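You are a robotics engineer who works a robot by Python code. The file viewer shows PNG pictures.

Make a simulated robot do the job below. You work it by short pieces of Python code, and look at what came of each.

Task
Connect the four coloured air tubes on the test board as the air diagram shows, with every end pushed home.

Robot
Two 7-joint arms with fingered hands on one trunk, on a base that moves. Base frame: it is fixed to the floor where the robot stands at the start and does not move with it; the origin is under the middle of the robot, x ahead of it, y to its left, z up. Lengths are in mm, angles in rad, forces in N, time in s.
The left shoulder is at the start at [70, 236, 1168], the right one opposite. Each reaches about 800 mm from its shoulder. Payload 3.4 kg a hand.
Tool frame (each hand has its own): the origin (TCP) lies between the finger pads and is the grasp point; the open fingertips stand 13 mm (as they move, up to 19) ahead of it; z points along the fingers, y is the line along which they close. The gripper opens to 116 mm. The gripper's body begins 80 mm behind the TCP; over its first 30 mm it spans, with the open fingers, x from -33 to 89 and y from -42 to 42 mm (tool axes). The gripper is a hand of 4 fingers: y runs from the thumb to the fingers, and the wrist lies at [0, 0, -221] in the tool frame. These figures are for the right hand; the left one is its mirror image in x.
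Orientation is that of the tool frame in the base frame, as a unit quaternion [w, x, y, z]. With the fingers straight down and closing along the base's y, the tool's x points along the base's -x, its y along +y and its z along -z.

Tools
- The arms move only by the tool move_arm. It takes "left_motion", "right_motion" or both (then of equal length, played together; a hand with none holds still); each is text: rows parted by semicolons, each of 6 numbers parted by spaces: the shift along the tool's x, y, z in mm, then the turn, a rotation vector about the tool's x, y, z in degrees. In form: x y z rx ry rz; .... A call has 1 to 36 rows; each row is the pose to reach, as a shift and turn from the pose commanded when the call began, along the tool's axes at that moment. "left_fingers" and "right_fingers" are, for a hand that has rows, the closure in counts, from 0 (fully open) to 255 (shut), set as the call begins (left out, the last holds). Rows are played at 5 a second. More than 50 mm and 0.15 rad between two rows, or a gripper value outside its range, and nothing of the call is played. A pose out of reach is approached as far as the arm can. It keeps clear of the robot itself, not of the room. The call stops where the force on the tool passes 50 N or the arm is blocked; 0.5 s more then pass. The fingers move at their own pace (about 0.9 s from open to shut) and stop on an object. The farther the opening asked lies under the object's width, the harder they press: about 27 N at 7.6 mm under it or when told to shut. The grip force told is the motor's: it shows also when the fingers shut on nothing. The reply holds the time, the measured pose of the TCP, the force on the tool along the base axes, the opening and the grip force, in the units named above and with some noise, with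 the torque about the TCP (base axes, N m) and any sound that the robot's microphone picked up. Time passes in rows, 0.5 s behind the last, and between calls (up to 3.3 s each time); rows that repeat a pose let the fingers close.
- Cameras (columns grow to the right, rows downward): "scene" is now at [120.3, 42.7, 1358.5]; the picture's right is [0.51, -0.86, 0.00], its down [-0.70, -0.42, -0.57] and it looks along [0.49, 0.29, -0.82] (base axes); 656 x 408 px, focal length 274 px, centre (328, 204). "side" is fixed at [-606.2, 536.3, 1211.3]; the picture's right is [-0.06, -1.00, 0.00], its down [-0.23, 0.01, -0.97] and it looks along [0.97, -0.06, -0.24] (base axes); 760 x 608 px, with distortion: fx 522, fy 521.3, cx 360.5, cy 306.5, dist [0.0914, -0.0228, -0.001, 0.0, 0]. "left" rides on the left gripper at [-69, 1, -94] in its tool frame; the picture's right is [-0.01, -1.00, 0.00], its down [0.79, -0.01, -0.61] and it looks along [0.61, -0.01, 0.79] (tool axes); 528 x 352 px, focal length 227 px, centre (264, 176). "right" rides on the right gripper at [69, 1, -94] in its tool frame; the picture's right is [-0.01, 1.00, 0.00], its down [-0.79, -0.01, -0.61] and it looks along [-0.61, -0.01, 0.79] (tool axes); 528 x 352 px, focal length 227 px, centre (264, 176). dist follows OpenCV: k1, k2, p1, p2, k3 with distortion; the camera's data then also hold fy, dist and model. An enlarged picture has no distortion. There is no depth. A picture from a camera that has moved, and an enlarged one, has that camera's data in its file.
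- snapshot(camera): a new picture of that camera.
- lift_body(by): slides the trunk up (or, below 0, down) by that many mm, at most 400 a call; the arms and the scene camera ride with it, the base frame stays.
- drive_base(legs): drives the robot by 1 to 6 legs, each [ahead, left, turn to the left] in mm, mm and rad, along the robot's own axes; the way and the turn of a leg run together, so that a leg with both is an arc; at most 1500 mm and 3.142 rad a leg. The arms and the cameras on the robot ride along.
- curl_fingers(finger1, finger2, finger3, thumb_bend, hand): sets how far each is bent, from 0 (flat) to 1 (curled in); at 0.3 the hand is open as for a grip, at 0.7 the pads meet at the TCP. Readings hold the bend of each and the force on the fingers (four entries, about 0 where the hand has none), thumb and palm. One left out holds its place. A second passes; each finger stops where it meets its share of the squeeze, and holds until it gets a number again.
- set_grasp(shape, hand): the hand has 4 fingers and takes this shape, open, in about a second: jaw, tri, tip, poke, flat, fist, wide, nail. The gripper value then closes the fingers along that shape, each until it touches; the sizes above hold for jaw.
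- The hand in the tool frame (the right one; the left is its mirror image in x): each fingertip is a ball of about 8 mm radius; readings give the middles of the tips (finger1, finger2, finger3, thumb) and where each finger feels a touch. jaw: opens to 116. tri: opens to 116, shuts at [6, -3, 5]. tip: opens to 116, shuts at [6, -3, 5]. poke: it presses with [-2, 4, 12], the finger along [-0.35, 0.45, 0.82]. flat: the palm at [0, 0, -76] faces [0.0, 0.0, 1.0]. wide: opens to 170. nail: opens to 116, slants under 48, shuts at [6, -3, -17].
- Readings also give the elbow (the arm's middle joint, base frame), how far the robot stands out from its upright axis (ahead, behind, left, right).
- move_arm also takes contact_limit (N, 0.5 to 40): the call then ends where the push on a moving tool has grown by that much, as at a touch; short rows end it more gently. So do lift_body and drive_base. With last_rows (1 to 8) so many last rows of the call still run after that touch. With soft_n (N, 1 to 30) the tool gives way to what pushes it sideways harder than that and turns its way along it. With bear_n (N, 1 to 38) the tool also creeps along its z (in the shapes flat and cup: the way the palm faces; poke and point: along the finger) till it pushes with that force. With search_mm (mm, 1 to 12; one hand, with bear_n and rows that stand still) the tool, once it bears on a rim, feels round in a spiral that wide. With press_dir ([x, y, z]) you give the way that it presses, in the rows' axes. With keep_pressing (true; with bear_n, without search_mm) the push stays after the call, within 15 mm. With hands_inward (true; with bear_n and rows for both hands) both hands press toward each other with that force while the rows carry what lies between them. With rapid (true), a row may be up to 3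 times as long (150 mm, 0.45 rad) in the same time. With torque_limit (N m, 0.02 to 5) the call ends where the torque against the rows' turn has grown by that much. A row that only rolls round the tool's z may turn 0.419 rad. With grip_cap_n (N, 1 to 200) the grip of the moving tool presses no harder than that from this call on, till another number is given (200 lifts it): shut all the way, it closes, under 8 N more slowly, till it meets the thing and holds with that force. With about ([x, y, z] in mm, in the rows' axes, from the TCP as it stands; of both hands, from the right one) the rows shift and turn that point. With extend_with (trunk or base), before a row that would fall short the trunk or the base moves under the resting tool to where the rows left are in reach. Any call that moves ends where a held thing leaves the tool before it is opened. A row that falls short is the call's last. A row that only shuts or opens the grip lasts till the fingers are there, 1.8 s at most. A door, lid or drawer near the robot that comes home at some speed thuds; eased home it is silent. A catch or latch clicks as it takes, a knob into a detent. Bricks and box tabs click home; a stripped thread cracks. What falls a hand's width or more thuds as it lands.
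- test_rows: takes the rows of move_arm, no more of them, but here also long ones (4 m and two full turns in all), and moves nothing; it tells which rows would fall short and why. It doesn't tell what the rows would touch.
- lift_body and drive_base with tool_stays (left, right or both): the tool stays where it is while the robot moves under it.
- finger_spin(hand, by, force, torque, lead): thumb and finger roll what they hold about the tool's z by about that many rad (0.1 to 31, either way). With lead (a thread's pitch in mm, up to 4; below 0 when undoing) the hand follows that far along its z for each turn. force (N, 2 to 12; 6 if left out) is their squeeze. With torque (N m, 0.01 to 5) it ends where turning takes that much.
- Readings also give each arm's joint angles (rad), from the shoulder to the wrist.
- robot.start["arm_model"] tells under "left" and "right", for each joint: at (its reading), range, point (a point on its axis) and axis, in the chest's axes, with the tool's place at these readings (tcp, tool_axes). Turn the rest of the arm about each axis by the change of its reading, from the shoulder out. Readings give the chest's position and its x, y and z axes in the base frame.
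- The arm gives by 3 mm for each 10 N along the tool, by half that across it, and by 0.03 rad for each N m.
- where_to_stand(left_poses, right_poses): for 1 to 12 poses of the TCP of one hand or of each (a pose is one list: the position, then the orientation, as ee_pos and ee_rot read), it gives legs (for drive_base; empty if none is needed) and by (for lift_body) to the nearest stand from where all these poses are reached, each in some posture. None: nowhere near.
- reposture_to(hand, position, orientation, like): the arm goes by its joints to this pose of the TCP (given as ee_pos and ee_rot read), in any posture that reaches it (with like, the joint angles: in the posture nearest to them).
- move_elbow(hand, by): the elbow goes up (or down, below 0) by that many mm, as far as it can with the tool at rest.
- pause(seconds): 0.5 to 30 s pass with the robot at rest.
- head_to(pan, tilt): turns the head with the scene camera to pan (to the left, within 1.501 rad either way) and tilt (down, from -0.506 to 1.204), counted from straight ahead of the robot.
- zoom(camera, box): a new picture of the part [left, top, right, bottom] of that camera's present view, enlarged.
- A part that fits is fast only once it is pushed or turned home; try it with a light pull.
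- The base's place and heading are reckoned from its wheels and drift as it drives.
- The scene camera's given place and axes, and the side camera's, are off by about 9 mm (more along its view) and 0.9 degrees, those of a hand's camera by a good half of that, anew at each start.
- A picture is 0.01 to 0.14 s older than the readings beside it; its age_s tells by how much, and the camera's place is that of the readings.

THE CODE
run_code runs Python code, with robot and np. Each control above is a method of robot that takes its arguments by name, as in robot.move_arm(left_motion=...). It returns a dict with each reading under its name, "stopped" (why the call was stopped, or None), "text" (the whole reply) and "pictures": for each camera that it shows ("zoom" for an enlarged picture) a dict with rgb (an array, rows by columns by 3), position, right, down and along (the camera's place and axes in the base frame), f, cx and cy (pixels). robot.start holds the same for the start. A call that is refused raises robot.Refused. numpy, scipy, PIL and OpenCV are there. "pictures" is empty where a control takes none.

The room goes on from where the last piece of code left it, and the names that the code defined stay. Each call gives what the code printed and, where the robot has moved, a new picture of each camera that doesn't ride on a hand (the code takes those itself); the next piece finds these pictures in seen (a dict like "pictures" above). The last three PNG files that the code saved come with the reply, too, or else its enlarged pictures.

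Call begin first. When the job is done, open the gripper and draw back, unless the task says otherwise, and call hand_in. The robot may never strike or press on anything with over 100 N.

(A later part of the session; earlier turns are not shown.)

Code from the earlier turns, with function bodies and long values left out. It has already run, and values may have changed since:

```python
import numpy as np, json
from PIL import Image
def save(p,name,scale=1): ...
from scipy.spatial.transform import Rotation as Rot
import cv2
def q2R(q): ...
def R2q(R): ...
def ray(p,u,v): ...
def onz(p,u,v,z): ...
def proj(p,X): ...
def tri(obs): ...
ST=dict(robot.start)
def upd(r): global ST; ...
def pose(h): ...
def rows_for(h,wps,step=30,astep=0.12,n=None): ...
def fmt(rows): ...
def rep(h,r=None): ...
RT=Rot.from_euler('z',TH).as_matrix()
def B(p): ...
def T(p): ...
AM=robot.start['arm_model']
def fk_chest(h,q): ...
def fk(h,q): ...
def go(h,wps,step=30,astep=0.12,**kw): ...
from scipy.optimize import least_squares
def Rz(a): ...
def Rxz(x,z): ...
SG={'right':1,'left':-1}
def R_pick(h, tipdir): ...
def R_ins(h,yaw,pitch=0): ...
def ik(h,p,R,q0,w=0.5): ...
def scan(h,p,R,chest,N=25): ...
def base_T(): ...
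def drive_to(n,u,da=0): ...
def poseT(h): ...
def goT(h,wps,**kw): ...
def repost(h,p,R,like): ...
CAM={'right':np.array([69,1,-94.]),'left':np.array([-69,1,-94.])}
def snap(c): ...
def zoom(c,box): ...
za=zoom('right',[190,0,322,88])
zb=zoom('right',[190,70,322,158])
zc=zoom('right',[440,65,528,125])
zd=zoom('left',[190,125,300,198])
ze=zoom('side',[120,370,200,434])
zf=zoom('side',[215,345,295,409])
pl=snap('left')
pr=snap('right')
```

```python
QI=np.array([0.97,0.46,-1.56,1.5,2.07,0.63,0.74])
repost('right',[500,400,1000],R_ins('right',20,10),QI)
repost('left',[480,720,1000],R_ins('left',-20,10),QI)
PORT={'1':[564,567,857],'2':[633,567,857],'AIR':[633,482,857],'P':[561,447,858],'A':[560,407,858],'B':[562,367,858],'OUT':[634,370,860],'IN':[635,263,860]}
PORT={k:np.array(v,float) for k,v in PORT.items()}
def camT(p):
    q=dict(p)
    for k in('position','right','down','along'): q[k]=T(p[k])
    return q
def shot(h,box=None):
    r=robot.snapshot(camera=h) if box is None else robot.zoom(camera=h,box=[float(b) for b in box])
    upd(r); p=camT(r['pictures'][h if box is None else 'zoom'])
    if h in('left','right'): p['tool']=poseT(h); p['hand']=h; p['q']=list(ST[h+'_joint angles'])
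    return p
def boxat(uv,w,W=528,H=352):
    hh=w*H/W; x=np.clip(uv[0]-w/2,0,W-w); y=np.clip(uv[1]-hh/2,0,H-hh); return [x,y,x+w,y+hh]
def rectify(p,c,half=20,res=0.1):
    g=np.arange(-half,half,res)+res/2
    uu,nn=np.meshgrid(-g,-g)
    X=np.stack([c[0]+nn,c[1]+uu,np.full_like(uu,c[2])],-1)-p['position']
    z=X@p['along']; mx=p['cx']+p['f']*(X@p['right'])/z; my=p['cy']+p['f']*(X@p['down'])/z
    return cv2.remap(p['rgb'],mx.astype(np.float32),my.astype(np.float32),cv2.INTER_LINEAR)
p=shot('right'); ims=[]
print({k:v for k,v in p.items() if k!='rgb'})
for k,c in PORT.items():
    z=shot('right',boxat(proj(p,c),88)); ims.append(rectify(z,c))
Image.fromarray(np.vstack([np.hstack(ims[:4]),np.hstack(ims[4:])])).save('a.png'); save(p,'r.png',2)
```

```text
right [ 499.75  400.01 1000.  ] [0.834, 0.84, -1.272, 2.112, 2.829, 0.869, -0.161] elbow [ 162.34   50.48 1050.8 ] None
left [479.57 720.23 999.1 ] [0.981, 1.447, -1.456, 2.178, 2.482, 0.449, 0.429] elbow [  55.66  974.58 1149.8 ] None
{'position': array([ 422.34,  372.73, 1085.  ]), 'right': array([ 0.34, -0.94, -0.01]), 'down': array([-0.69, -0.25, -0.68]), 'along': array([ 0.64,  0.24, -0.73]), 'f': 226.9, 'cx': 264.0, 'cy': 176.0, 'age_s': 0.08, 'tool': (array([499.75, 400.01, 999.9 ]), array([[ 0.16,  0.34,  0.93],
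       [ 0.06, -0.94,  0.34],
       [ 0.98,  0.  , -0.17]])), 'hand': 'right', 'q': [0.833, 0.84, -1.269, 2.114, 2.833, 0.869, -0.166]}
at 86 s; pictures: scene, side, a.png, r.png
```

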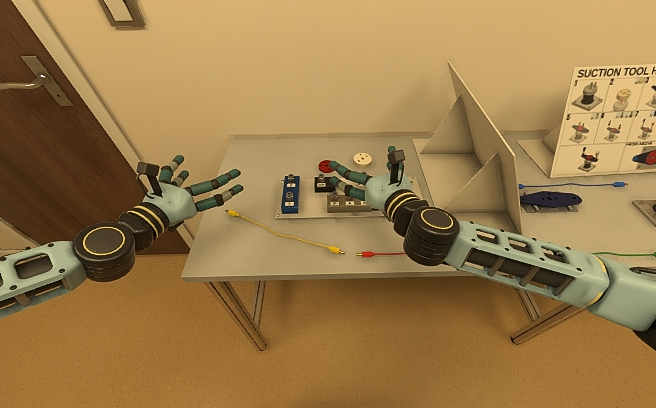

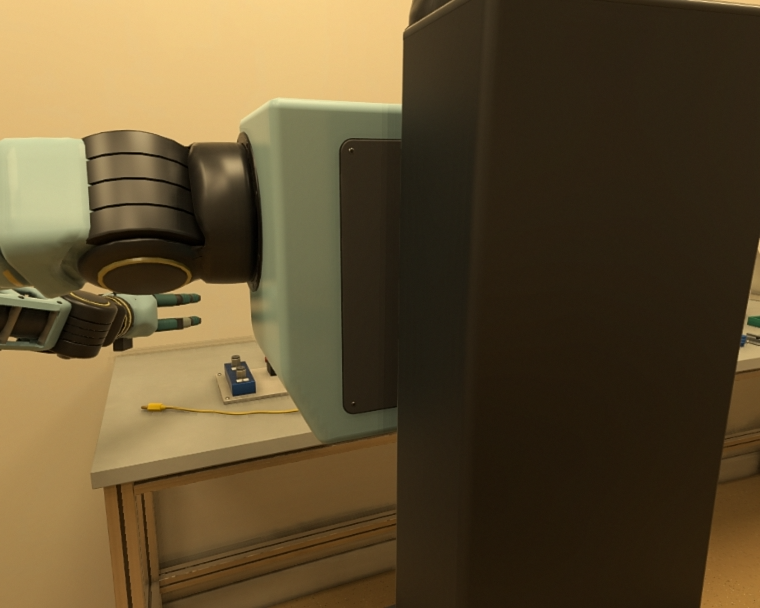

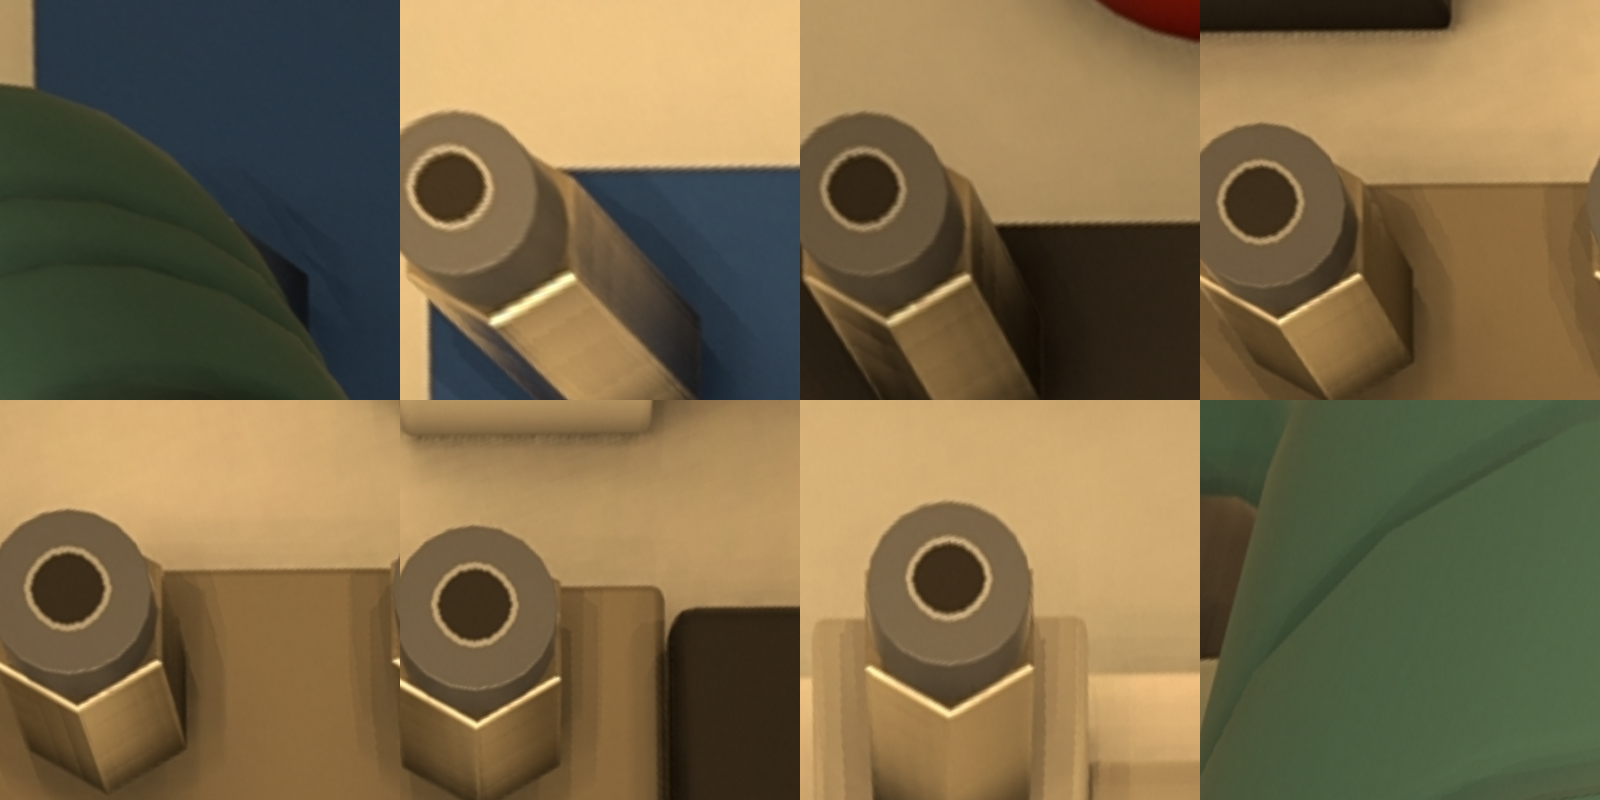

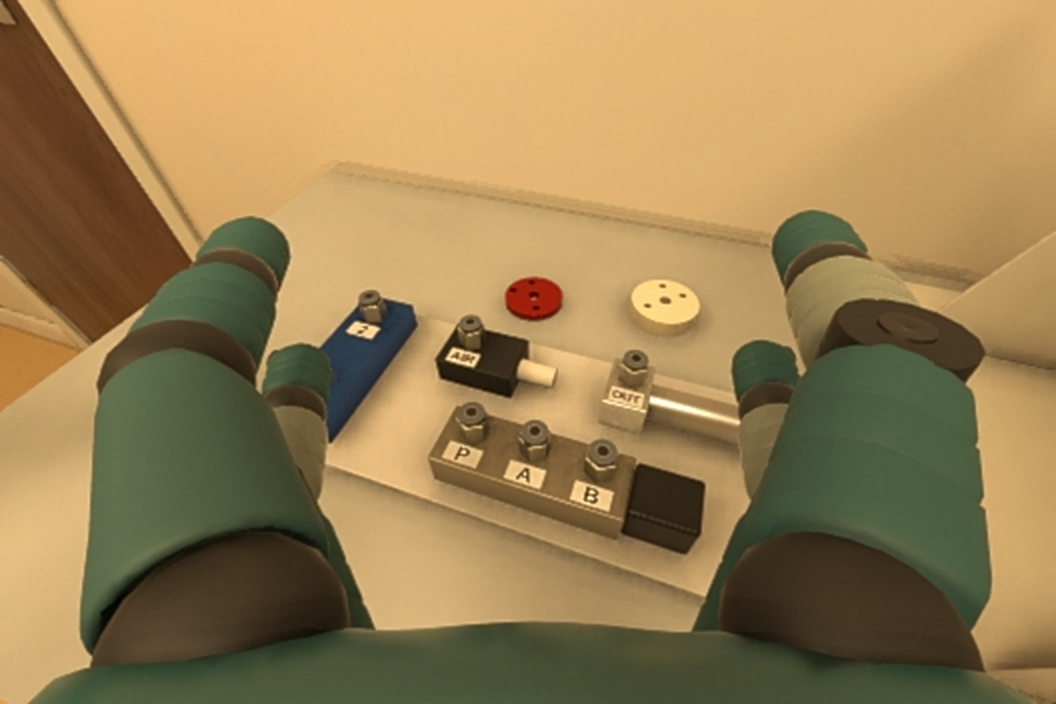

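```python
def findport(p,c,half=24):
    im=rectify(p,c,half).astype(np.float32); g=im.mean(2)
    a=(np.arange(140)-69.5)*0.1; rr=np.hypot(*np.meshgrid(a,a))
    best=None
    for s in(0.94,1.0,1.06):
        t=np.where(rr<3.62*s,45,np.where(rr<4.2*s,160,100)).astype(np.float32); t=cv2.GaussianBlur(t,(0,0),1.5)
        m=(rr<6.5).astype(np.float32)
        res=np.nan_to_num(cv2.matchTemplate(g,t,cv2.TM_CCOEFF_NORMED,mask=m),nan=0,posinf=0,neginf=0)
        res[res>1.001]=0
        _,mx,_,loc=cv2.minMaxLoc(res)
        if best is None or mx>best[0]: best=(mx,loc)
    mx,loc=best
    X=np.array([c[0]+half-(loc[1]+70)*0.1,c[1]+half-(loc[0]+70)*0.1,c[2]])
    return mx,X,proj(p,X)
OBS=[]
def view_ports(h,names=None,store=True,fix=None):
    p=shot(h); 
    if fix: p=fix(p)
    out={}
    for k,c in PORT.items():
        if names and k not in names: continue
        if (c-p['position'])@p['along']<40: continue
        uv=proj(p,c)
        if not(15<uv[0]<513 and 15<uv[1]<300): continue
        d=(c-p['position'])@p['along']
        z=shot(h,boxat(uv,max(88,227*70/d)))
        if fix: z=fix(z)
        s,X,uv=findport(z,c)
        if s>0.85:
            out[k]=X
            if store: OBS.append((h,k,z['tool'],np.array([(uv[0]-z['cx'])/z['f'],(uv[1]-z['cy'])/z['f']]),z['q']))
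    print(h,poseT(h)[0].round(),{k:list(v[:2].round(1)) for k,v in out.items()})
    return out
for k in PORT: PORT[k][1]+= 6 if k in('OUT','IN') else 13
np.set_printoptions(legacy='1.25')
view_ports('right')
for p,yaw,pit in [([540,420,930],20,10),([590,440,915],20,5),([560,350,915],10,10),([560,500,920],40,10),([600,450,940],45,30),([570,340,950],15,35),([520,400,900],5,5)]:
    goT('right',[(p,R_ins('right',yaw,pit))]); view_ports('right'); print(ST['right_joint angles'],T(ST['right_elbow']))
```

```text
right [ 500.  400. 1000.] {'2': [634.3, 582.0], 'AIR': [634.1, 495.7], 'P': [560.8, 460.9], 'A': [561.1, 420.2], 'B': [561.5, 379.5], 'OUT': [636.2, 375.1]}
right [541. 420. 928.] {'2': [635.7, 580.0], 'AIR': [635.3, 493.8], 'P': [562.5, 459.6], 'A': [562.8, 418.8], 'B': [563.2, 378.0], 'OUT': [637.5, 373.7]}
[0.749, 0.654, -1.278, 1.785, 2.616, 0.721, -0.044] [ 168.9    91.96 1013.6 ]
right [589. 440. 917.] {'2': [633.5, 582.3], 'AIR': [633.4, 495.4], 'P': [559.5, 460.5], 'A': [559.9, 419.3]}
[0.744, 0.466, -1.215, 1.477, 2.388, 0.579, 0.113] [184.22 136.51 997.8 ]
right [562. 350. 914.] {'2': [636.7, 582.3], 'A': [562.7, 420.6], 'B': [562.9, 379.4], 'OUT': [638.1, 374.1], 'IN': [638.8, 272.5]}
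[0.686, 0.709, -1.204, 1.738, 2.566, 0.775, 0.026] [ 152.03   77.62 1015.4 ]
right [559. 500. 919.] {'1': [563.3, 583.1], '2': [634.4, 584.1], 'AIR': [634.3, 497.4], 'P': [560.6, 461.4]}
[0.85, 0.504, -1.307, 1.499, 2.608, 0.267, -0.038] [ 198.27  128.23 1018.7 ]
right [601. 452. 940.] {'1': [564.9, 580.0], '2': [634.6, 580.8], 'AIR': [635.0, 495.7], 'P': [560.9, 461.1], 'A': [561.2, 420.8], 'OUT': [636.5, 376.5]}
[1.7, 0.449, -2.201, 1.37, 2.878, 0.026, 0.539] [ 260.76  133.83 1198.7 ]
!! right stopped None err [-17.14 -64.68   4.3 ] 0.32
right [587. 405. 946.] {'2': [633.9, 580.7], 'AIR': [634.4, 495.0], 'P': [560.2, 460.7], 'A': [560.6, 420.2], 'B': [561.0, 379.8], 'OUT': [636.0, 375.6]}
[1.972, 0.389, -2.545, 1.592, 2.876, 0.271, 0.918] [ 251.99  147.46 1260.8 ]
!! right stopped None err [-56.05  -1.2  -36.8 ] 0.566
right [576. 401. 937.] {'2': [634.9, 581.7], 'AIR': [635.1, 495.6], 'P': [560.9, 461.2], 'A': [561.3, 420.6], 'B': [561.7, 380.0], 'OUT': [636.8, 375.6]}
[1.95, 0.389, -2.566, 1.684, 2.862, 0.497, 0.935] [ 254.84  147.17 1253.3 ]
at 95 s; pictures: scene, side, 174_zoom.png, 175_zoom.png, 176_zoom.png
```

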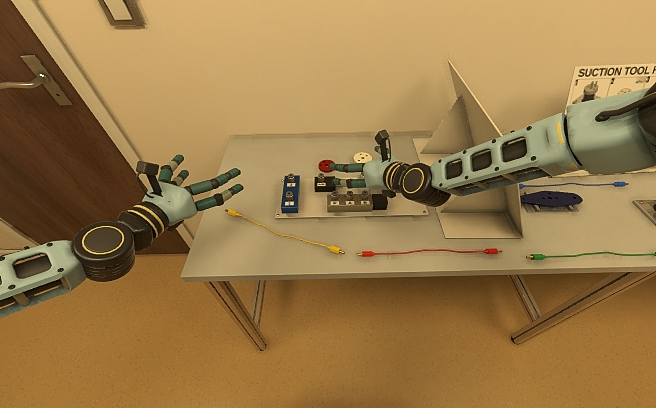

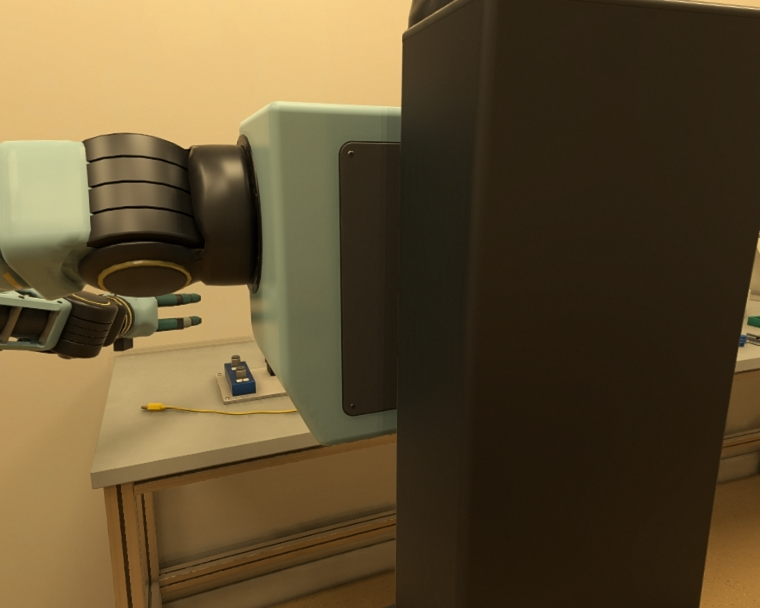

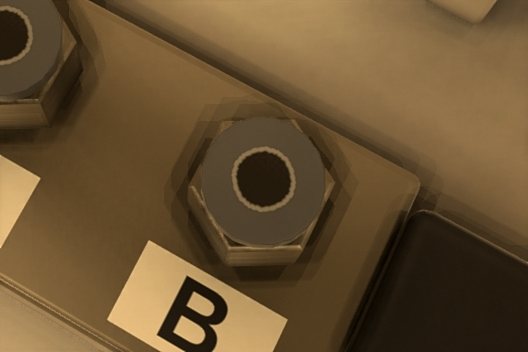

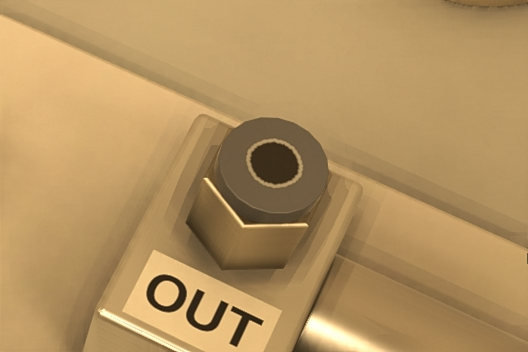

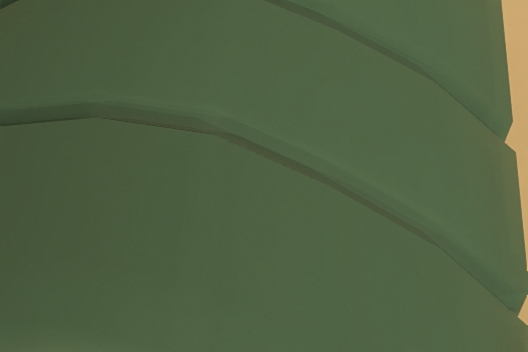

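```python
class Short(Exception): pass
def go(h,wps,step=30,astep=0.12,ok=False,**kw):
    rows=rows_for(h,wps,step,astep)
    assert len(rows)<=36,len(rows)
    r=upd(robot.move_arm(**{h+'_motion':fmt(rows)},**kw))
    p,R=pose(h); e=np.array(wps[-1][0])-p; ea=np.linalg.norm(Rot.from_matrix(R.T@wps[-1][1]).as_rotvec())
    if r['stopped'] or np.linalg.norm(e)>8 or ea>0.04:
        print('!!',h,'stopped',r['stopped'],'err',T(e),round(ea,3))
        if not ok: raise Short(r['text'][:300])
    return r
def ik_el(h,p,R,chest,q3,q0):
    lo,hi=np.array(AM[h]['range']).T
    def f(q):
        pp,RR,_=fk_chest(h,q)
        return np.r_[pp+chest-p,200*Rot.from_matrix(RR@R.T).as_rotvec(),100*(q[2]-q3)]
    s=least_squares(f,q0); return s.x,np.linalg.norm(s.fun)
for cn,cz in[(-70,1180),(-70,1260),(-120,1230),(-40,1300)]:
    print('chest',cn,cz); chest=np.array([cn,470,cz])
    for nm,yaw in[('AIR',25),('OUT',20),('IN',10),('B',40),('P',30)]:
        for q3 in(-1.2,):
            q,e=ik_el('right',PORT[nm]+[0,0,35],R_ins('right',yaw),chest,q3,np.array([0.7,0.5,-1.2,1.4,2.2,0.6,0.3]))
            print('  ',nm,yaw,q,round(e,1),(fk_chest('right',q)[2][3]+chest).round())
    for nm,yaw in[('2',-20),('1',-30),('A',-30),('B',-20)]:
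            q,e=ik_el('left',PORT[nm]+[0,0,35],R_ins('left',yaw),chest,-1.2,np.array([0.7,0.5,-1.2,1.4,2.2,0.6,0.3]))
            print('  L',nm,yaw,q,round(e,1),(fk_chest('left',q)[2][3]+chest).round())
```

```text
chest -70 1180
   AIR 25 [ 0.81  0.11 -1.2   0.87  1.62  0.41  0.82] 0.0 [205. 229. 999.]
   OUT 20 [ 0.78  0.43 -1.2   1.13  1.75  0.43  0.79] 0.0 [ 188.  143. 1002.]
   IN 10 [ 0.75  0.61 -1.2   1.22  1.9   0.53  0.74] 0.0 [ 169.   97. 1013.]
   B 40 [ 0.7   0.66 -1.2   1.34  0.84  0.34  1.69] 0.0 [ 156.   85. 1010.]
   P 30 [ 0.66  0.44 -1.2   1.37  1.8   0.41  0.61] 0.0 [165. 141. 982.]
  L 2 -20 [ 0.77  0.47 -1.2   1.14  1.69  0.43  0.87] 0.0 [ 184.  805. 1004.]
  L 1 -30 [ 0.66  0.69 -1.2   1.44  1.47  0.39  1.06] 0.0 [ 146.  859. 1008.]
  L A -30 [ 0.67  0.27 -1.2   1.26  1.85  0.44  0.49] 0.0 [174. 751. 975.]
  L B -20 [ 0.66  0.04 -1.2   1.11  1.97  0.65  0.3 ] 0.0 [175. 690. 970.]
chest -70 1260
   AIR 25 [ 0.84 -0.19 -1.2   0.2   0.96  0.57  1.52] 11.7 [ 200.  311. 1092.]
   OUT 20 [ 0.74  0.19 -1.2   0.63  1.15  0.55  1.38] 0.0 [ 191.  207. 1066.]
   IN 10 [ 0.71  0.39 -1.2   0.78  1.41  0.59  1.21] 0.0 [ 177.  154. 1067.]
   B 40 [ 0.64  0.47 -1.2   0.96  0.57  0.56  1.88] 0.0 [ 160.  134. 1061.]
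   P 30 [ 0.6   0.27 -1.2   0.99  1.21  0.49  1.15] 0.0 [ 160.  186. 1043.]
  L 2 -20 [ 0.74  0.23 -1.2   0.64  1.11  0.56  1.43] 0.0 [ 189.  740. 1066.]
  L 1 -30 [ 0.6   0.51 -1.2   1.07  1.02  0.52  1.45] 0.0 [ 148.  814. 1058.]
  L A -30 [ 0.62  0.09 -1.2   0.85  1.23  0.51  1.08] 0.0 [ 167.  703. 1043.]
  L B -20 [ 0.64 -0.17 -1.2   0.59  1.45  0.66  0.86] 0.0 [ 166.  633. 1055.]
chest -120 1230
   AIR 25 [ 0.94 -0.19 -1.2   0.2   0.97  0.44  1.56] 30.0 [ 167.  310. 1084.]
   OUT 20 [ 0.92 -0.02 -1.2   0.2   0.87  0.55  1.73] 6.5 [ 172.  265. 1074.]
   IN 10 [ 0.87  0.21 -1.2   0.42  1.17  0.54  1.51] 0.0 [ 164.  202. 1062.]
   B 40 [ 0.78  0.36 -1.2   0.75  0.42  0.57  2.09] 0.0 [ 142.  160. 1049.]
   P 30 [ 0.74  0.19 -1.2   0.82  1.11  0.44  1.33] 0.0 [ 140.  207. 1035.]
  L 2 -20 [ 0.92  0.01 -1.2   0.2   0.82  0.57  1.79] 5.7 [ 172.  681. 1073.]
  L 1 -30 [ 0.73  0.43 -1.2   0.92  0.89  0.47  1.64] 0.0 [ 129.  794. 1044.]
  L A -30 [ 0.77 -0.   -1.2   0.63  1.11  0.46  1.29] 0.0 [ 146.  677. 1041.]
  L B -20 [ 0.84 -0.34 -1.2   0.2   1.31  0.6   1.14] 3.0 [ 140.  587. 1072.]
chest -40 1300
   AIR 25 [ 0.75 -0.19 -1.2   0.2   0.95  0.64  1.49] 15.3 [ 216.  311. 1115.]
   OUT 20 [ 0.67  0.14 -1.2   0.53  1.06  0.65  1.44] 0.0 [ 208.  220. 1092.]
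   IN 10 [ 0.63  0.35 -1.2   0.7   1.31  0.68  1.29] 0.0 [ 194.  164. 1092.]
   B 40 [ 0.57  0.43 -1.2   0.88  0.57  0.65  1.83] 0.0 [ 176.  143. 1086.]
   P 30 [ 0.52  0.23 -1.2   0.91  1.08  0.58  1.23] 0.0 [ 174.  196. 1070.]
  L 2 -20 [ 0.67  0.18 -1.2   0.54  1.03  0.66  1.49] 0.0 [ 206.  727. 1092.]
  L 1 -30 [ 0.52  0.47 -1.2   1.    0.94  0.62  1.48] 0.0 [ 164.  804. 1083.]
  L A -30 [ 0.55  0.05 -1.2   0.74  1.09  0.6   1.19] 0.0 [ 180.  691. 1072.]
  L B -20 [ 0.6  -0.27 -1.2   0.36  1.25  0.76  1.06] 0.0 [ 181.  606. 1094.]
at 95 s; pictures: none, as the robot has not moved
```

```python
p,R=poseT('right')
goT('right',[(p+[-40,0,50],R)])
QI=np.array([0.75,0.45,-1.2,1.3,1.9,0.5,0.6])
repost('right',[540,400,970],R_ins('right',20,0),QI)
for p,yaw,pit in [([600,380,925],10,0),([620,330,925],5,0),([540,450,915],30,0),([500,330,930],10,0)]:
    goT('right',[(p,R_ins('right',yaw,pit))]); view_ports('right'); print(ST['right_joint angles'],T(ST['right_elbow']))
goT('right',[([500,290,950],R_ins('right',10,0))])
for p,yaw,pit in [([530,620,950],-20,0),([530,560,915],-20,0),([600,540,920],-20,0),([590,590,925],-5,0),([560,500,930],-35,0),([520,480,925],-15,0),([520,640,930],-40,5)]:
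    goT('left',[(p,R_ins('left',yaw,pit))]); view_ports('left'); print(ST['left_joint angles'],T(ST['left_elbow']))
save(shot('left'),'l.png',2)
```

```text
!! right stopped None err [-29.14   1.46  35.5 ] 0.011
Traceback (most recent call last):
  File "code16", line 3, in <module>
    goT('right',[(p+[-40,0,50],R)])
    ~~~^^^^^^^^^^^^^^^^^^^^^^^^^^^^
  File "code9", line 14, in goT
    def goT(h,wps,**kw): return go(h,[(B(p),RT@R) for p,R in wps],**kw)
                                ~~^^^^^^^^^^^^^^^^^^^^^^^^^^^^^^^^^^^^^
  File "code15", line 10, in go
    if not ok: raise Short(r['text'][:300])
               ^^^^^^^^^^^^^^^^^^^^^^^^^^^^
Short: time_s: 95.9
left_ee_pos: [237.2, 831.9, 999.4]
left_ee_rot: [0.643, 0.014, 0.766, -0.013]
left_contact_force: [-0.5, 0.3, -0.2]
left_moment: [0.01, 0.03, 0.01]
left_gripper_width: 116.1
left_finger_force: 0.0
left_shape: jaw
left_bend: [0.3, 0.3, 0.3, 0.3]
left_finger forces: [0.0, 0.0, 0.0, 0.0, 0
at 96 s; pictures: scene, side
```

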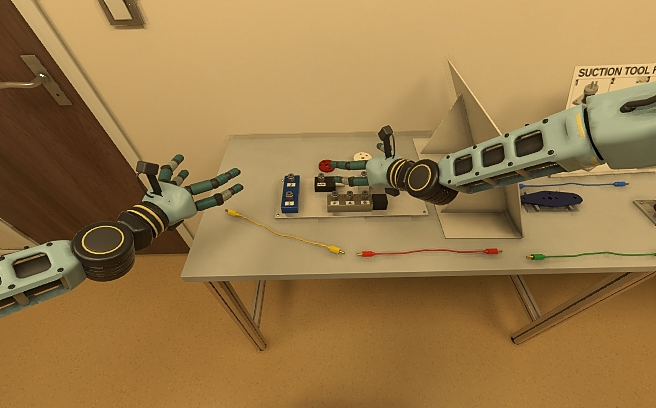

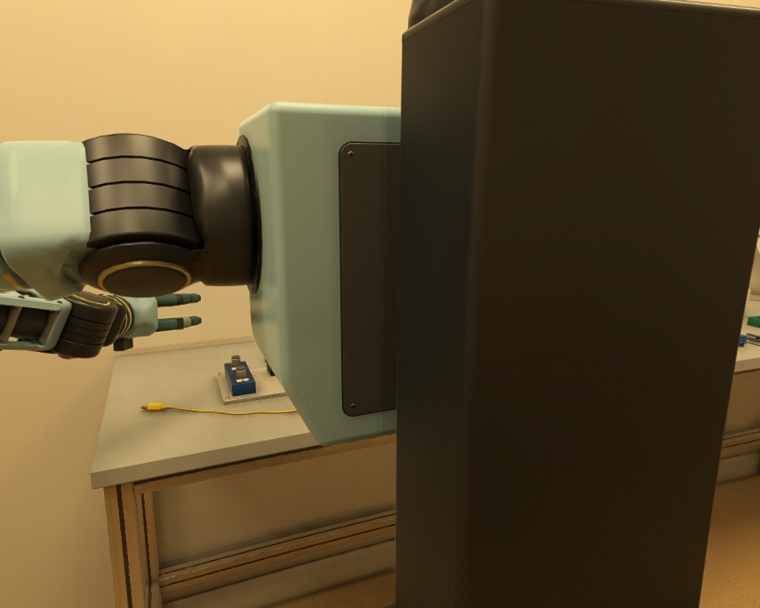

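```python
def chestT():
    return T(ST['chest position']),RT.T@np.array(ST['chest axes']).T
def fkT(h,q):
    c,C=chestT(); p,R,pts=fk_chest(h,q); return C@p+c,C@R,(C@pts.T).T+c
def ikT(h,p,R,like):
    c,C=chestT(); q,e=ik(h,C.T@(np.array(p)-c),C.T@R,np.array(like),w=0.3); return q,e
def jpath(h,p,R,like,show=True,q0=None):
    q0=np.array(ST[h+'_joint angles']) if q0 is None else q0; q1,e=ikT(h,p,R,like); out=[]
    for t in np.linspace(0,1,7):
        pp,RR,pts=fkT(h,q0+(q1-q0)*t); out.append((pp,RR))
        if show: print('  ',pp.round(),'z',RR[:,2],'x',RR[:,0],'wr',pts[5].round(),'el',pts[3].round())
    if show: print('  q1',q1,round(e,1))
    return q1
QI=np.array([0.75,0.45,-1.2,1.3,1.9,0.5,0.6])
rep('right')
jpath('right',[540,400,970],R_ins('right',20,0),QI)
```

```text
right pos [416.3, 553.1, 951.3] F [0.1, -0.9, -0.4] w 115.8 gf 0.0 q [2.009, 0.422, -2.574, 1.758, 2.875, 0.499, 0.925] stop None
   [563. 397. 953.] z [ 0.78  0.45 -0.44] x [0.39 0.22 0.9 ] wr [ 391.  298. 1051.] el [ 246.  137. 1266.]
   [532. 459. 938.] z [ 0.73  0.57 -0.38] x [0.34 0.18 0.92] wr [ 370.  334. 1023.] el [ 255.  128. 1217.]
   [512. 497. 942.] z [ 0.72  0.63 -0.29] x [0.29 0.11 0.95] wr [ 353.  357. 1007.] el [ 254.  119. 1170.]
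   [506. 509. 955.] z [ 0.75  0.64 -0.19] x [0.22 0.03 0.97] wr [341. 368. 998.] el [ 243.  109. 1125.]
   [513. 496. 967.] z [ 0.8   0.59 -0.11] x [ 0.15 -0.03  0.99] wr [335. 366. 990.] el [ 224.   98. 1085.]
   [527. 458. 973.] z [ 0.87  0.48 -0.04] x [ 0.07 -0.04  1.  ] wr [333. 351. 982.] el [ 198.   87. 1051.]
   [540. 400. 970.] z [0.94 0.34 0.  ] x [0. 0. 1.] wr [332. 324. 970.] el [ 166.   74. 1024.]
  q1 [ 0.77  0.72 -1.29  1.82  2.37  0.72  0.19] 0.0
at 96 s; pictures: none, as the robot has not moved
```

```python
repost('right',[540,400,970],R_ins('right',20,0),QI)
for p,yaw,pit in [([600,380,925],10,0),([620,330,925],5,0),([540,450,915],30,0),([520,330,925],10,0)]:
    goT('right',[(p,R_ins('right',yaw,pit))]); view_ports('right'); print(ST['right_joint angles'],T(ST['right_elbow']))
goT('right',[([520,290,930],R_ins('right',10,0))])
for p,yaw,pit in [([530,620,950],-20,0),([530,560,915],-20,0),([600,540,920],-20,0),([590,590,925],-5,0),([560,500,930],-30,0),([520,490,925],-15,0),([540,640,925],-35,0)]:
    goT('left',[(p,R_ins('left',yaw,pit))]); view_ports('left'); print(ST['left_joint angles'],T(ST['left_elbow']))
save(shot('left'),'l.png',2)
```

```text
right [541.24 400.06 969.9 ] [1.068, 0.754, -1.649, 1.833, 2.396, 0.864, 0.396] elbow [ 194.61   70.6  1075.1 ] None
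right [598. 381. 924.] {'A': [561.3, 419.3], 'OUT': [636.7, 373.5]}
[0.995, 0.555, -1.604, 1.477, 2.356, 0.908, 0.475] [ 213.19  115.15 1043.1 ]
right [620. 328. 925.] {'OUT': [635.9, 374.4], 'IN': [636.8, 272.3]}
[1.004, 0.604, -1.587, 1.422, 2.361, 0.899, 0.508] [ 208.04  103.99 1049.8 ]
right [543. 455. 917.] {'2': [635.4, 582.0], 'AIR': [634.9, 494.3], 'P': [561.7, 459.0], 'A': [562.1, 417.5]}
[1.005, 0.593, -1.677, 1.59, 2.142, 0.712, 0.616] [ 203.51  107.23 1047.6 ]
right [518. 328. 925.] {'1': [565.6, 583.9], 'AIR': [636.2, 497.0], 'A': [564.1, 423.0], 'B': [564.6, 381.6], 'OUT': [639.2, 376.2], 'IN': [640.3, 274.1]}
[0.92, 0.853, -1.649, 1.848, 2.267, 1.019, 0.478] [ 163.92   50.82 1060.2 ]
left [530. 620. 948.] {'1': [547.7, 583.0], '2': [617.8, 583.3], 'AIR': [616.0, 500.5]}
[0.857, 0.949, -1.468, 1.845, 2.155, 0.688, 0.548] [ 137.06  915.64 1064.  ]
left [531. 562. 915.] {'1': [548.2, 583.0], '2': [618.5, 583.4], 'AIR': [616.0, 499.9], 'P': [544.0, 462.5], 'A': [543.7, 423.3]}
[0.805, 0.74, -1.48, 1.717, 2.136, 0.768, 0.483] [ 160.5   871.48 1028.9 ]
left [598. 538. 922.] {'2': [619.0, 583.7], 'AIR': [617.6, 499.5]}
[0.881, 0.545, -1.428, 1.422, 2.143, 0.637, 0.522] [ 195.52  824.77 1026.9 ]
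left [592. 590. 923.] {'2': [617.0, 581.0]}
[0.84, 0.581, -1.407, 1.525, 2.323, 0.906, 0.342] [ 182.7   833.92 1022.5 ]
left [560. 499. 932.] {'AIR': [620.0, 501.7], 'P': [546.2, 465.0], 'A': [546.2, 424.9], 'OUT': [620.1, 382.3], 'IN': [619.4, 284.9]}
[0.89, 0.6, -1.461, 1.564, 2.1, 0.56, 0.541] [ 190.58  836.22 1034.7 ]
left [521. 490. 924.] {'2': [621.1, 584.5], 'AIR': [618.3, 498.2], 'P': [545.5, 461.6], 'A': [545.1, 421.2], 'OUT': [617.8, 378.6]}
[0.792, 0.504, -1.482, 1.681, 2.281, 0.967, 0.257] [ 181.    814.83 1008.1 ]
left [537. 639. 925.] {'1': [548.0, 587.1], '2': [618.1, 587.1], 'AIR': [616.1, 505.2], 'P': [544.0, 466.9]}
[0.906, 0.995, -1.517, 1.628, 1.381, 0.487, 1.361] [ 135.    921.02 1078.  ]
at 113 s; pictures: scene, side, l.png
```

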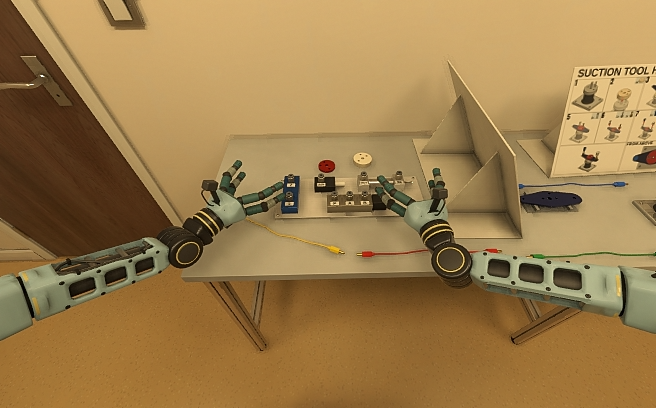

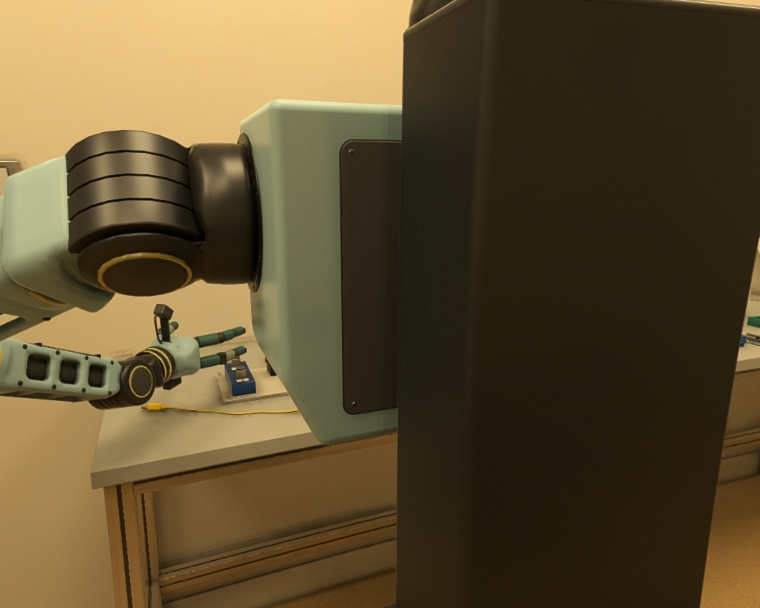

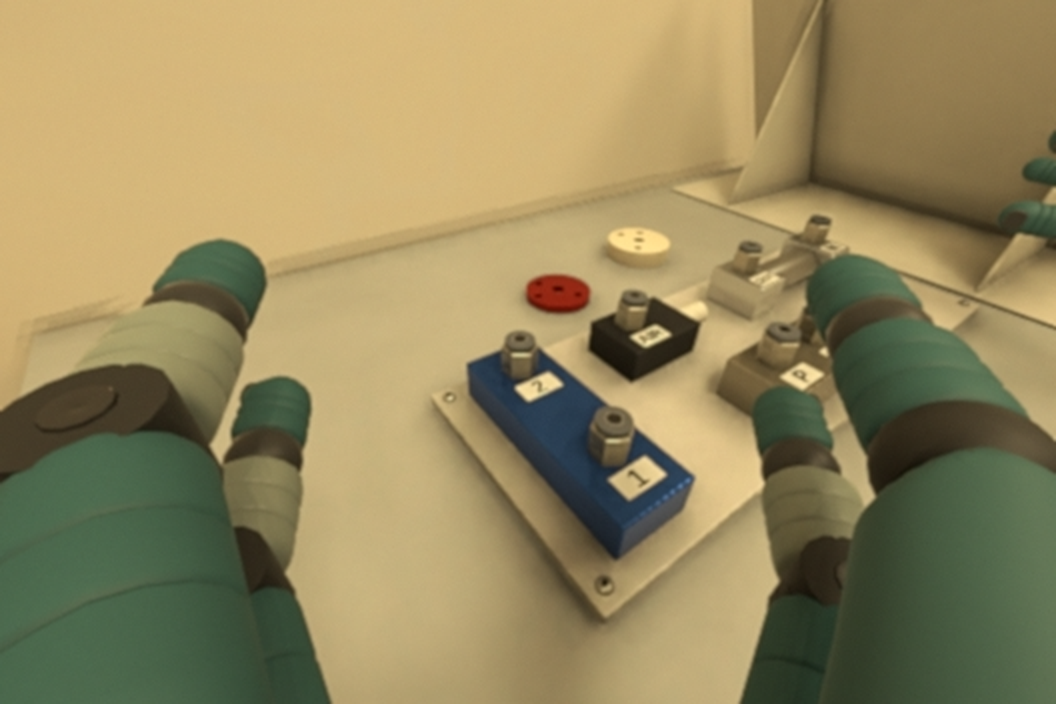

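```python
goT('left',[([530,640,960],R_ins('left',-20,0))])
goT('right',[([520,320,960],R_ins('right',15,0))])
def camtool(p):
    t,R=p['tool']; q=dict(p); q['position']=R.T@(p['position']-t)
    for k in('right','down','along'): q[k]=R.T@p[k]
    return q
TIPS=[]
def tipshots(h,counts):
    r=upd(robot.move_arm(**{h+'_motion':';'.join(['0 0 0 0 0 0']*5),h+'_fingers':counts}))
    acc=[]
    for i in range(4):
        upd(robot.pause(seconds=0.5)); acc.append(ST[h+'_fingertips'])
    tips=np.mean(acc,0); p=camtool(shot(h)); print(h,counts,tips.round(1).tolist(),np.std(acc,0).max())
    out=[]
    for t in tips:
        z=camtool(shot(h,boxat(proj(p,t),132))); TIPS.append((h,counts,t,z)); out.append(z['rgb'])
    return np.hstack(out)
rows=[]
for h in('left','right'):
    for c in(0,130,215): rows.append(tipshots(h,c))
Image.fromarray(np.vstack(rows[:3])).resize((1584,792)).save('a.png');Image.fromarray(np.vstack(rows[3:])).resize((1584,792)).save('b.png')
for h in('left','right'):
    p=camtool(shot(h)); print(p['position'],p['right'],p['down'],p['along'])
```

```text
left 0 [[-18.8, 65.9, 4.9], [18.8, 66.0, 5.9], [18.9, -65.5, 4.9], [-19.1, -66.3, 5.6]] 0.0
left 130 [[-18.8, 35.8, 4.1], [19.4, 36.2, 3.9], [18.6, -36.3, 4.6], [-19.6, -36.1, 4.6]] 0.0
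left 215 [[-19.2, 16.4, 4.5], [18.7, 16.9, 4.5], [19.2, -16.5, 3.9], [-18.5, -17.1, 4.3]] 0.0
right 0 [[18.9, 65.1, 4.7], [-19.0, 66.1, 4.7], [-19.5, -65.4, 5.7], [18.1, -66.8, 4.5]] 0.0
right 130 [[19.0, 36.5, 4.8], [-19.4, 36.5, 4.2], [-19.2, -35.6, 6.3], [18.6, -36.5, 3.6]] 0.0
right 215 [[18.9, 17.1, 4.0], [-18.8, 18.0, 3.7], [-19.0, -17.3, 3.7], [17.6, -16.3, 4.9]] 0.0
[-69.97  -0.51 -94.45] [-0.01 -1.   -0.  ] [ 0.8  -0.01 -0.61] [ 0.61 -0.01  0.8 ]
[ 70.86  -0.05 -95.12] [-0.01  1.    0.  ] [-0.79 -0.   -0.61] [-0.61 -0.01  0.79]
at 138 s; pictures: scene, side, a.png, b.png
```

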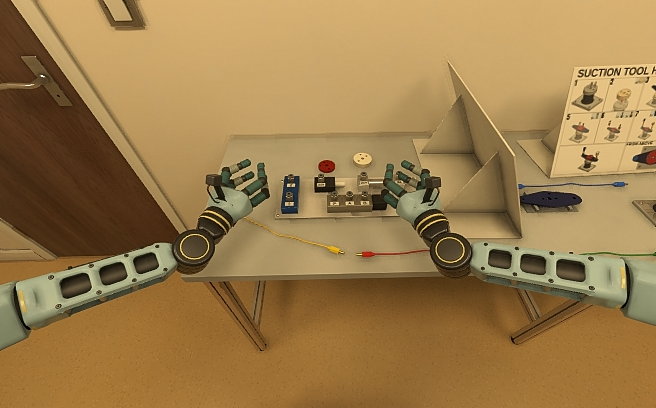

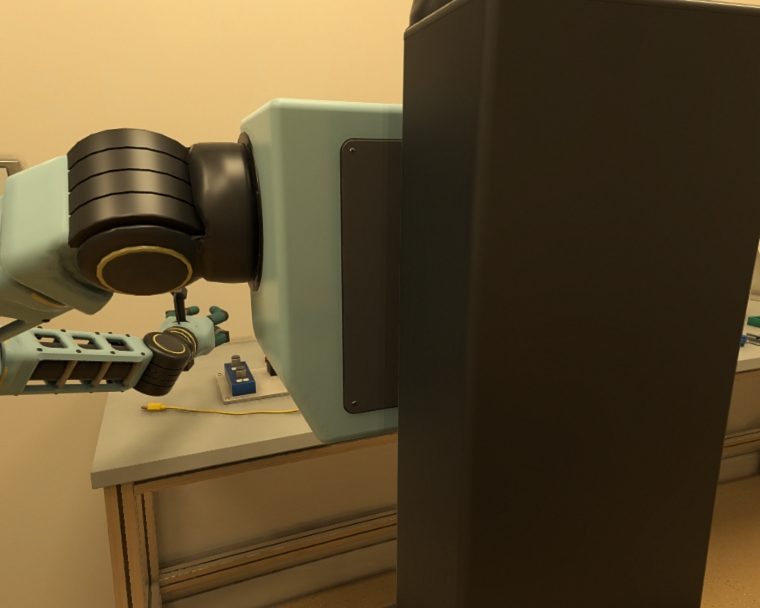

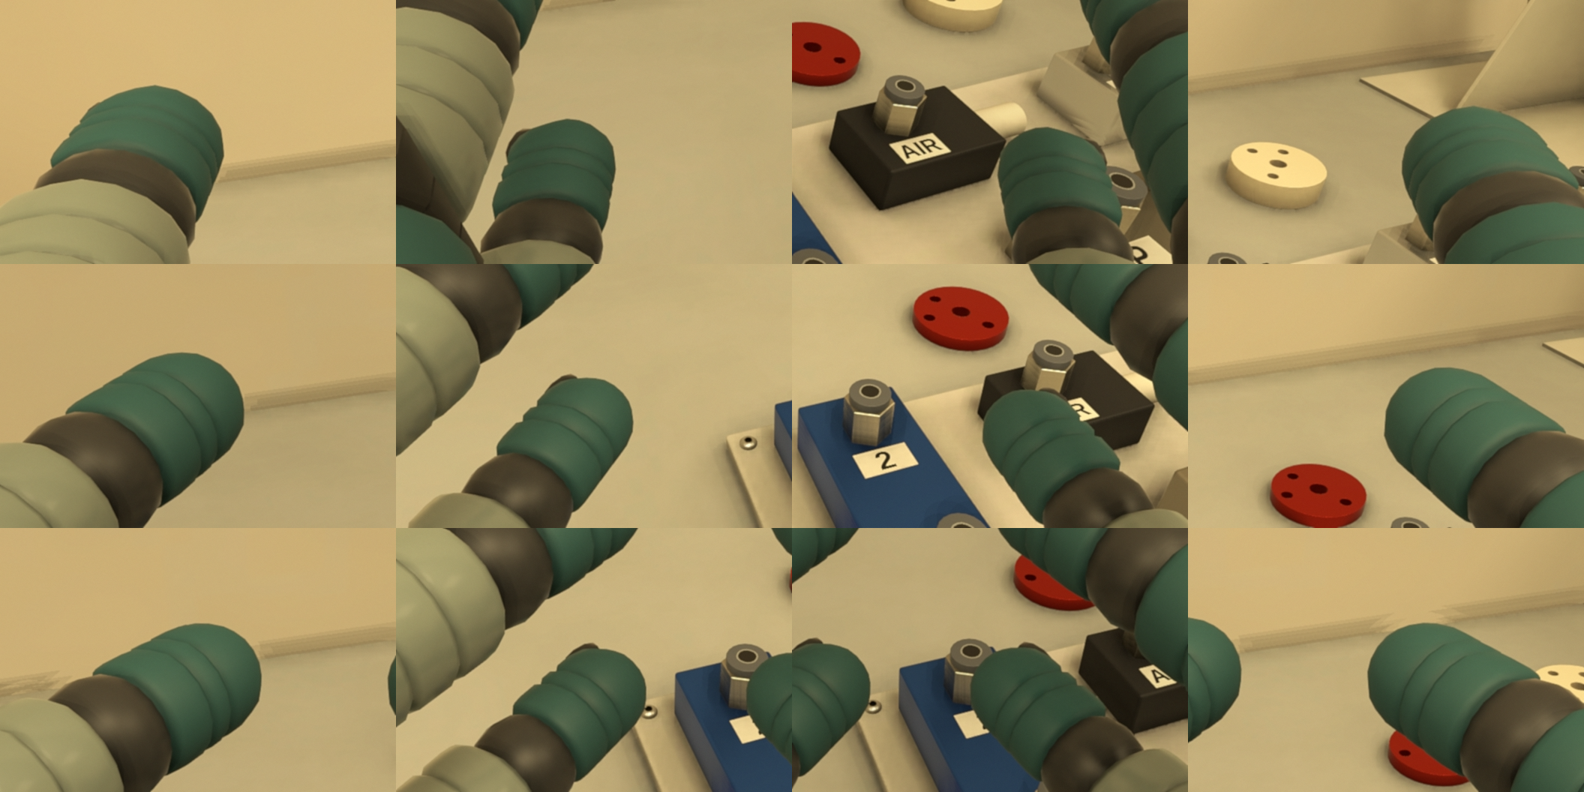

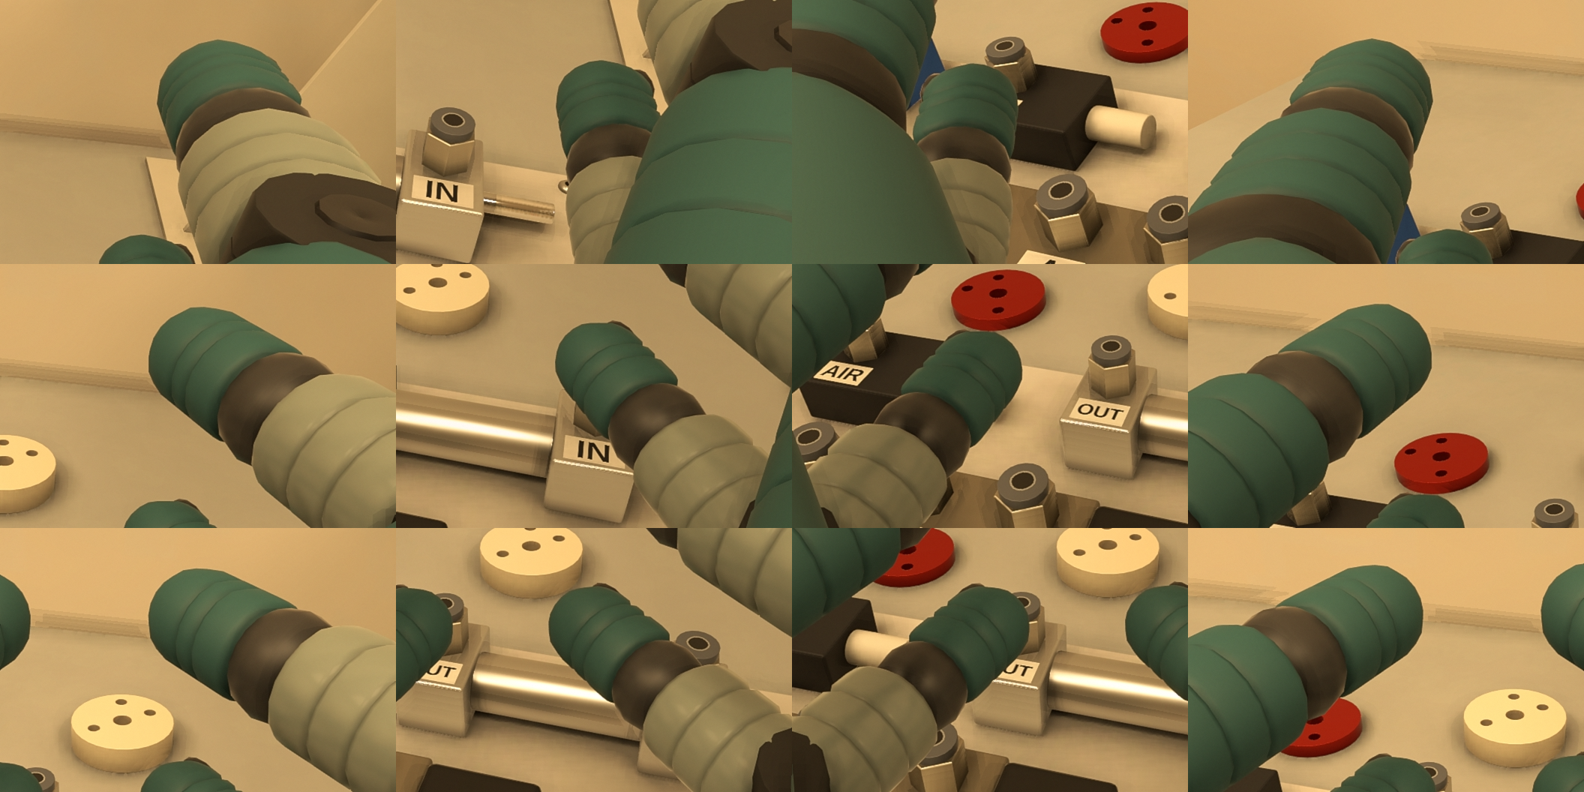

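```python
def tipcontour(z,t,h):
    im=z['rgb'].astype(int); m=((im[...,1]-im[...,0])>3).astype(np.uint8)
    m=cv2.morphologyEx(m,cv2.MORPH_OPEN,np.ones((3,3),np.uint8))
    nl,lab,stats,cen=cv2.connectedComponentsWithStats(m)
    c=proj(z,t)+({'left':np.array([0,20]),'right':np.array([0,-50])}[h])
    best=min([i for i in range(1,nl) if stats[i,4]>4000],key=lambda i:np.linalg.norm(cen[i]-c))
    mm=(lab==best).astype(np.uint8)
    cs,_=cv2.findContours(mm,cv2.RETR_EXTERNAL,cv2.CHAIN_APPROX_NONE); pts=max(cs,key=len)[:,0,:].astype(float)
    return pts,cen[best]
CT=[];vis=[]
for h,cn,t,z in TIPS:
    pts,cen=tipcontour(z,t,h)
    # finger direction in the tool frame (approx): inward slant
    sl={0:0.0,130:0.5,215:0.68}[cn]; d=np.array([0,-np.sign(t[1])*np.sin(sl),np.cos(sl)])
    d2=proj(z,t+d)-proj(z,t); d2/=np.linalg.norm(d2)
    rad=z['f']*8.3/np.linalg.norm(t-z['position'])
    s=(pts@d2); keep=pts[s>s.max()-0.7*rad]
    CT.append((h,t,z,keep[::4]+0.5))
    v=z['rgb'].copy()
    for p_ in keep: v[int(p_[1]),int(p_[0])]=[255,0,255]
    vis.append(v)
NOM={}
for h in('left','right'):
    p=camtool(shot(h)); s=SG[h]
    right=np.array([-0.01,s*1.0,0]); along=np.array([-s*0.61,-0.01,0.79]); along/=np.linalg.norm(along); right-=along*(right@along); right/=np.linalg.norm(right)
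    NOM[h]=(CAM[h].copy(),np.c_[right,np.cross(along,right),along])
def tipres(h,x,rad):
    c=NOM[h][0]+x[:3]; Rc=NOM[h][1]@Rot.from_rotvec(x[3:6]).as_matrix(); out=[]
    for hh,t,z,pts in CT:
        if hh!=h: continue
        tt=np.array([np.sign(t[0])*19,t[1],t[2]])
        d=np.c_[(pts[:,0]-z['cx'])/z['f'],(pts[:,1]-z['cy'])/z['f'],np.ones(len(pts))]@Rc.T; d/=np.linalg.norm(d,axis=1)[:,None]
        out.append((np.linalg.norm(np.cross(d,tt-c),axis=1)-rad)/np.sqrt(len(pts)))
    return np.concatenate(out)
for h in('left','right'):
    s=least_squares(lambda x:np.r_[tipres(h,x,x[6])/0.4,x[:3]/6,x[3:6]/0.01],np.r_[np.zeros(6),8.3],loss='soft_l1'); print(h,s.x[:3],np.degrees(s.x[3:6]),s.x[6],np.sqrt(np.sum(tipres(h,s.x,s.x[6])**2)/12))
Image.fromarray(np.vstack([np.hstack(vis[i:i+4]) for i in range(0,24,4)])).resize((1584,1584)).save('a.png')
```

```text
left [ 2.64  1.3  17.28] [-0.75 -0.03 -0.95] 8.484392157028925 2.6972016166408714
right [-2.33 -0.78  3.49] [-2.09  0.48 -1.14] 8.427056584828964 3.1725889191967305
at 138 s; pictures: a.png
```

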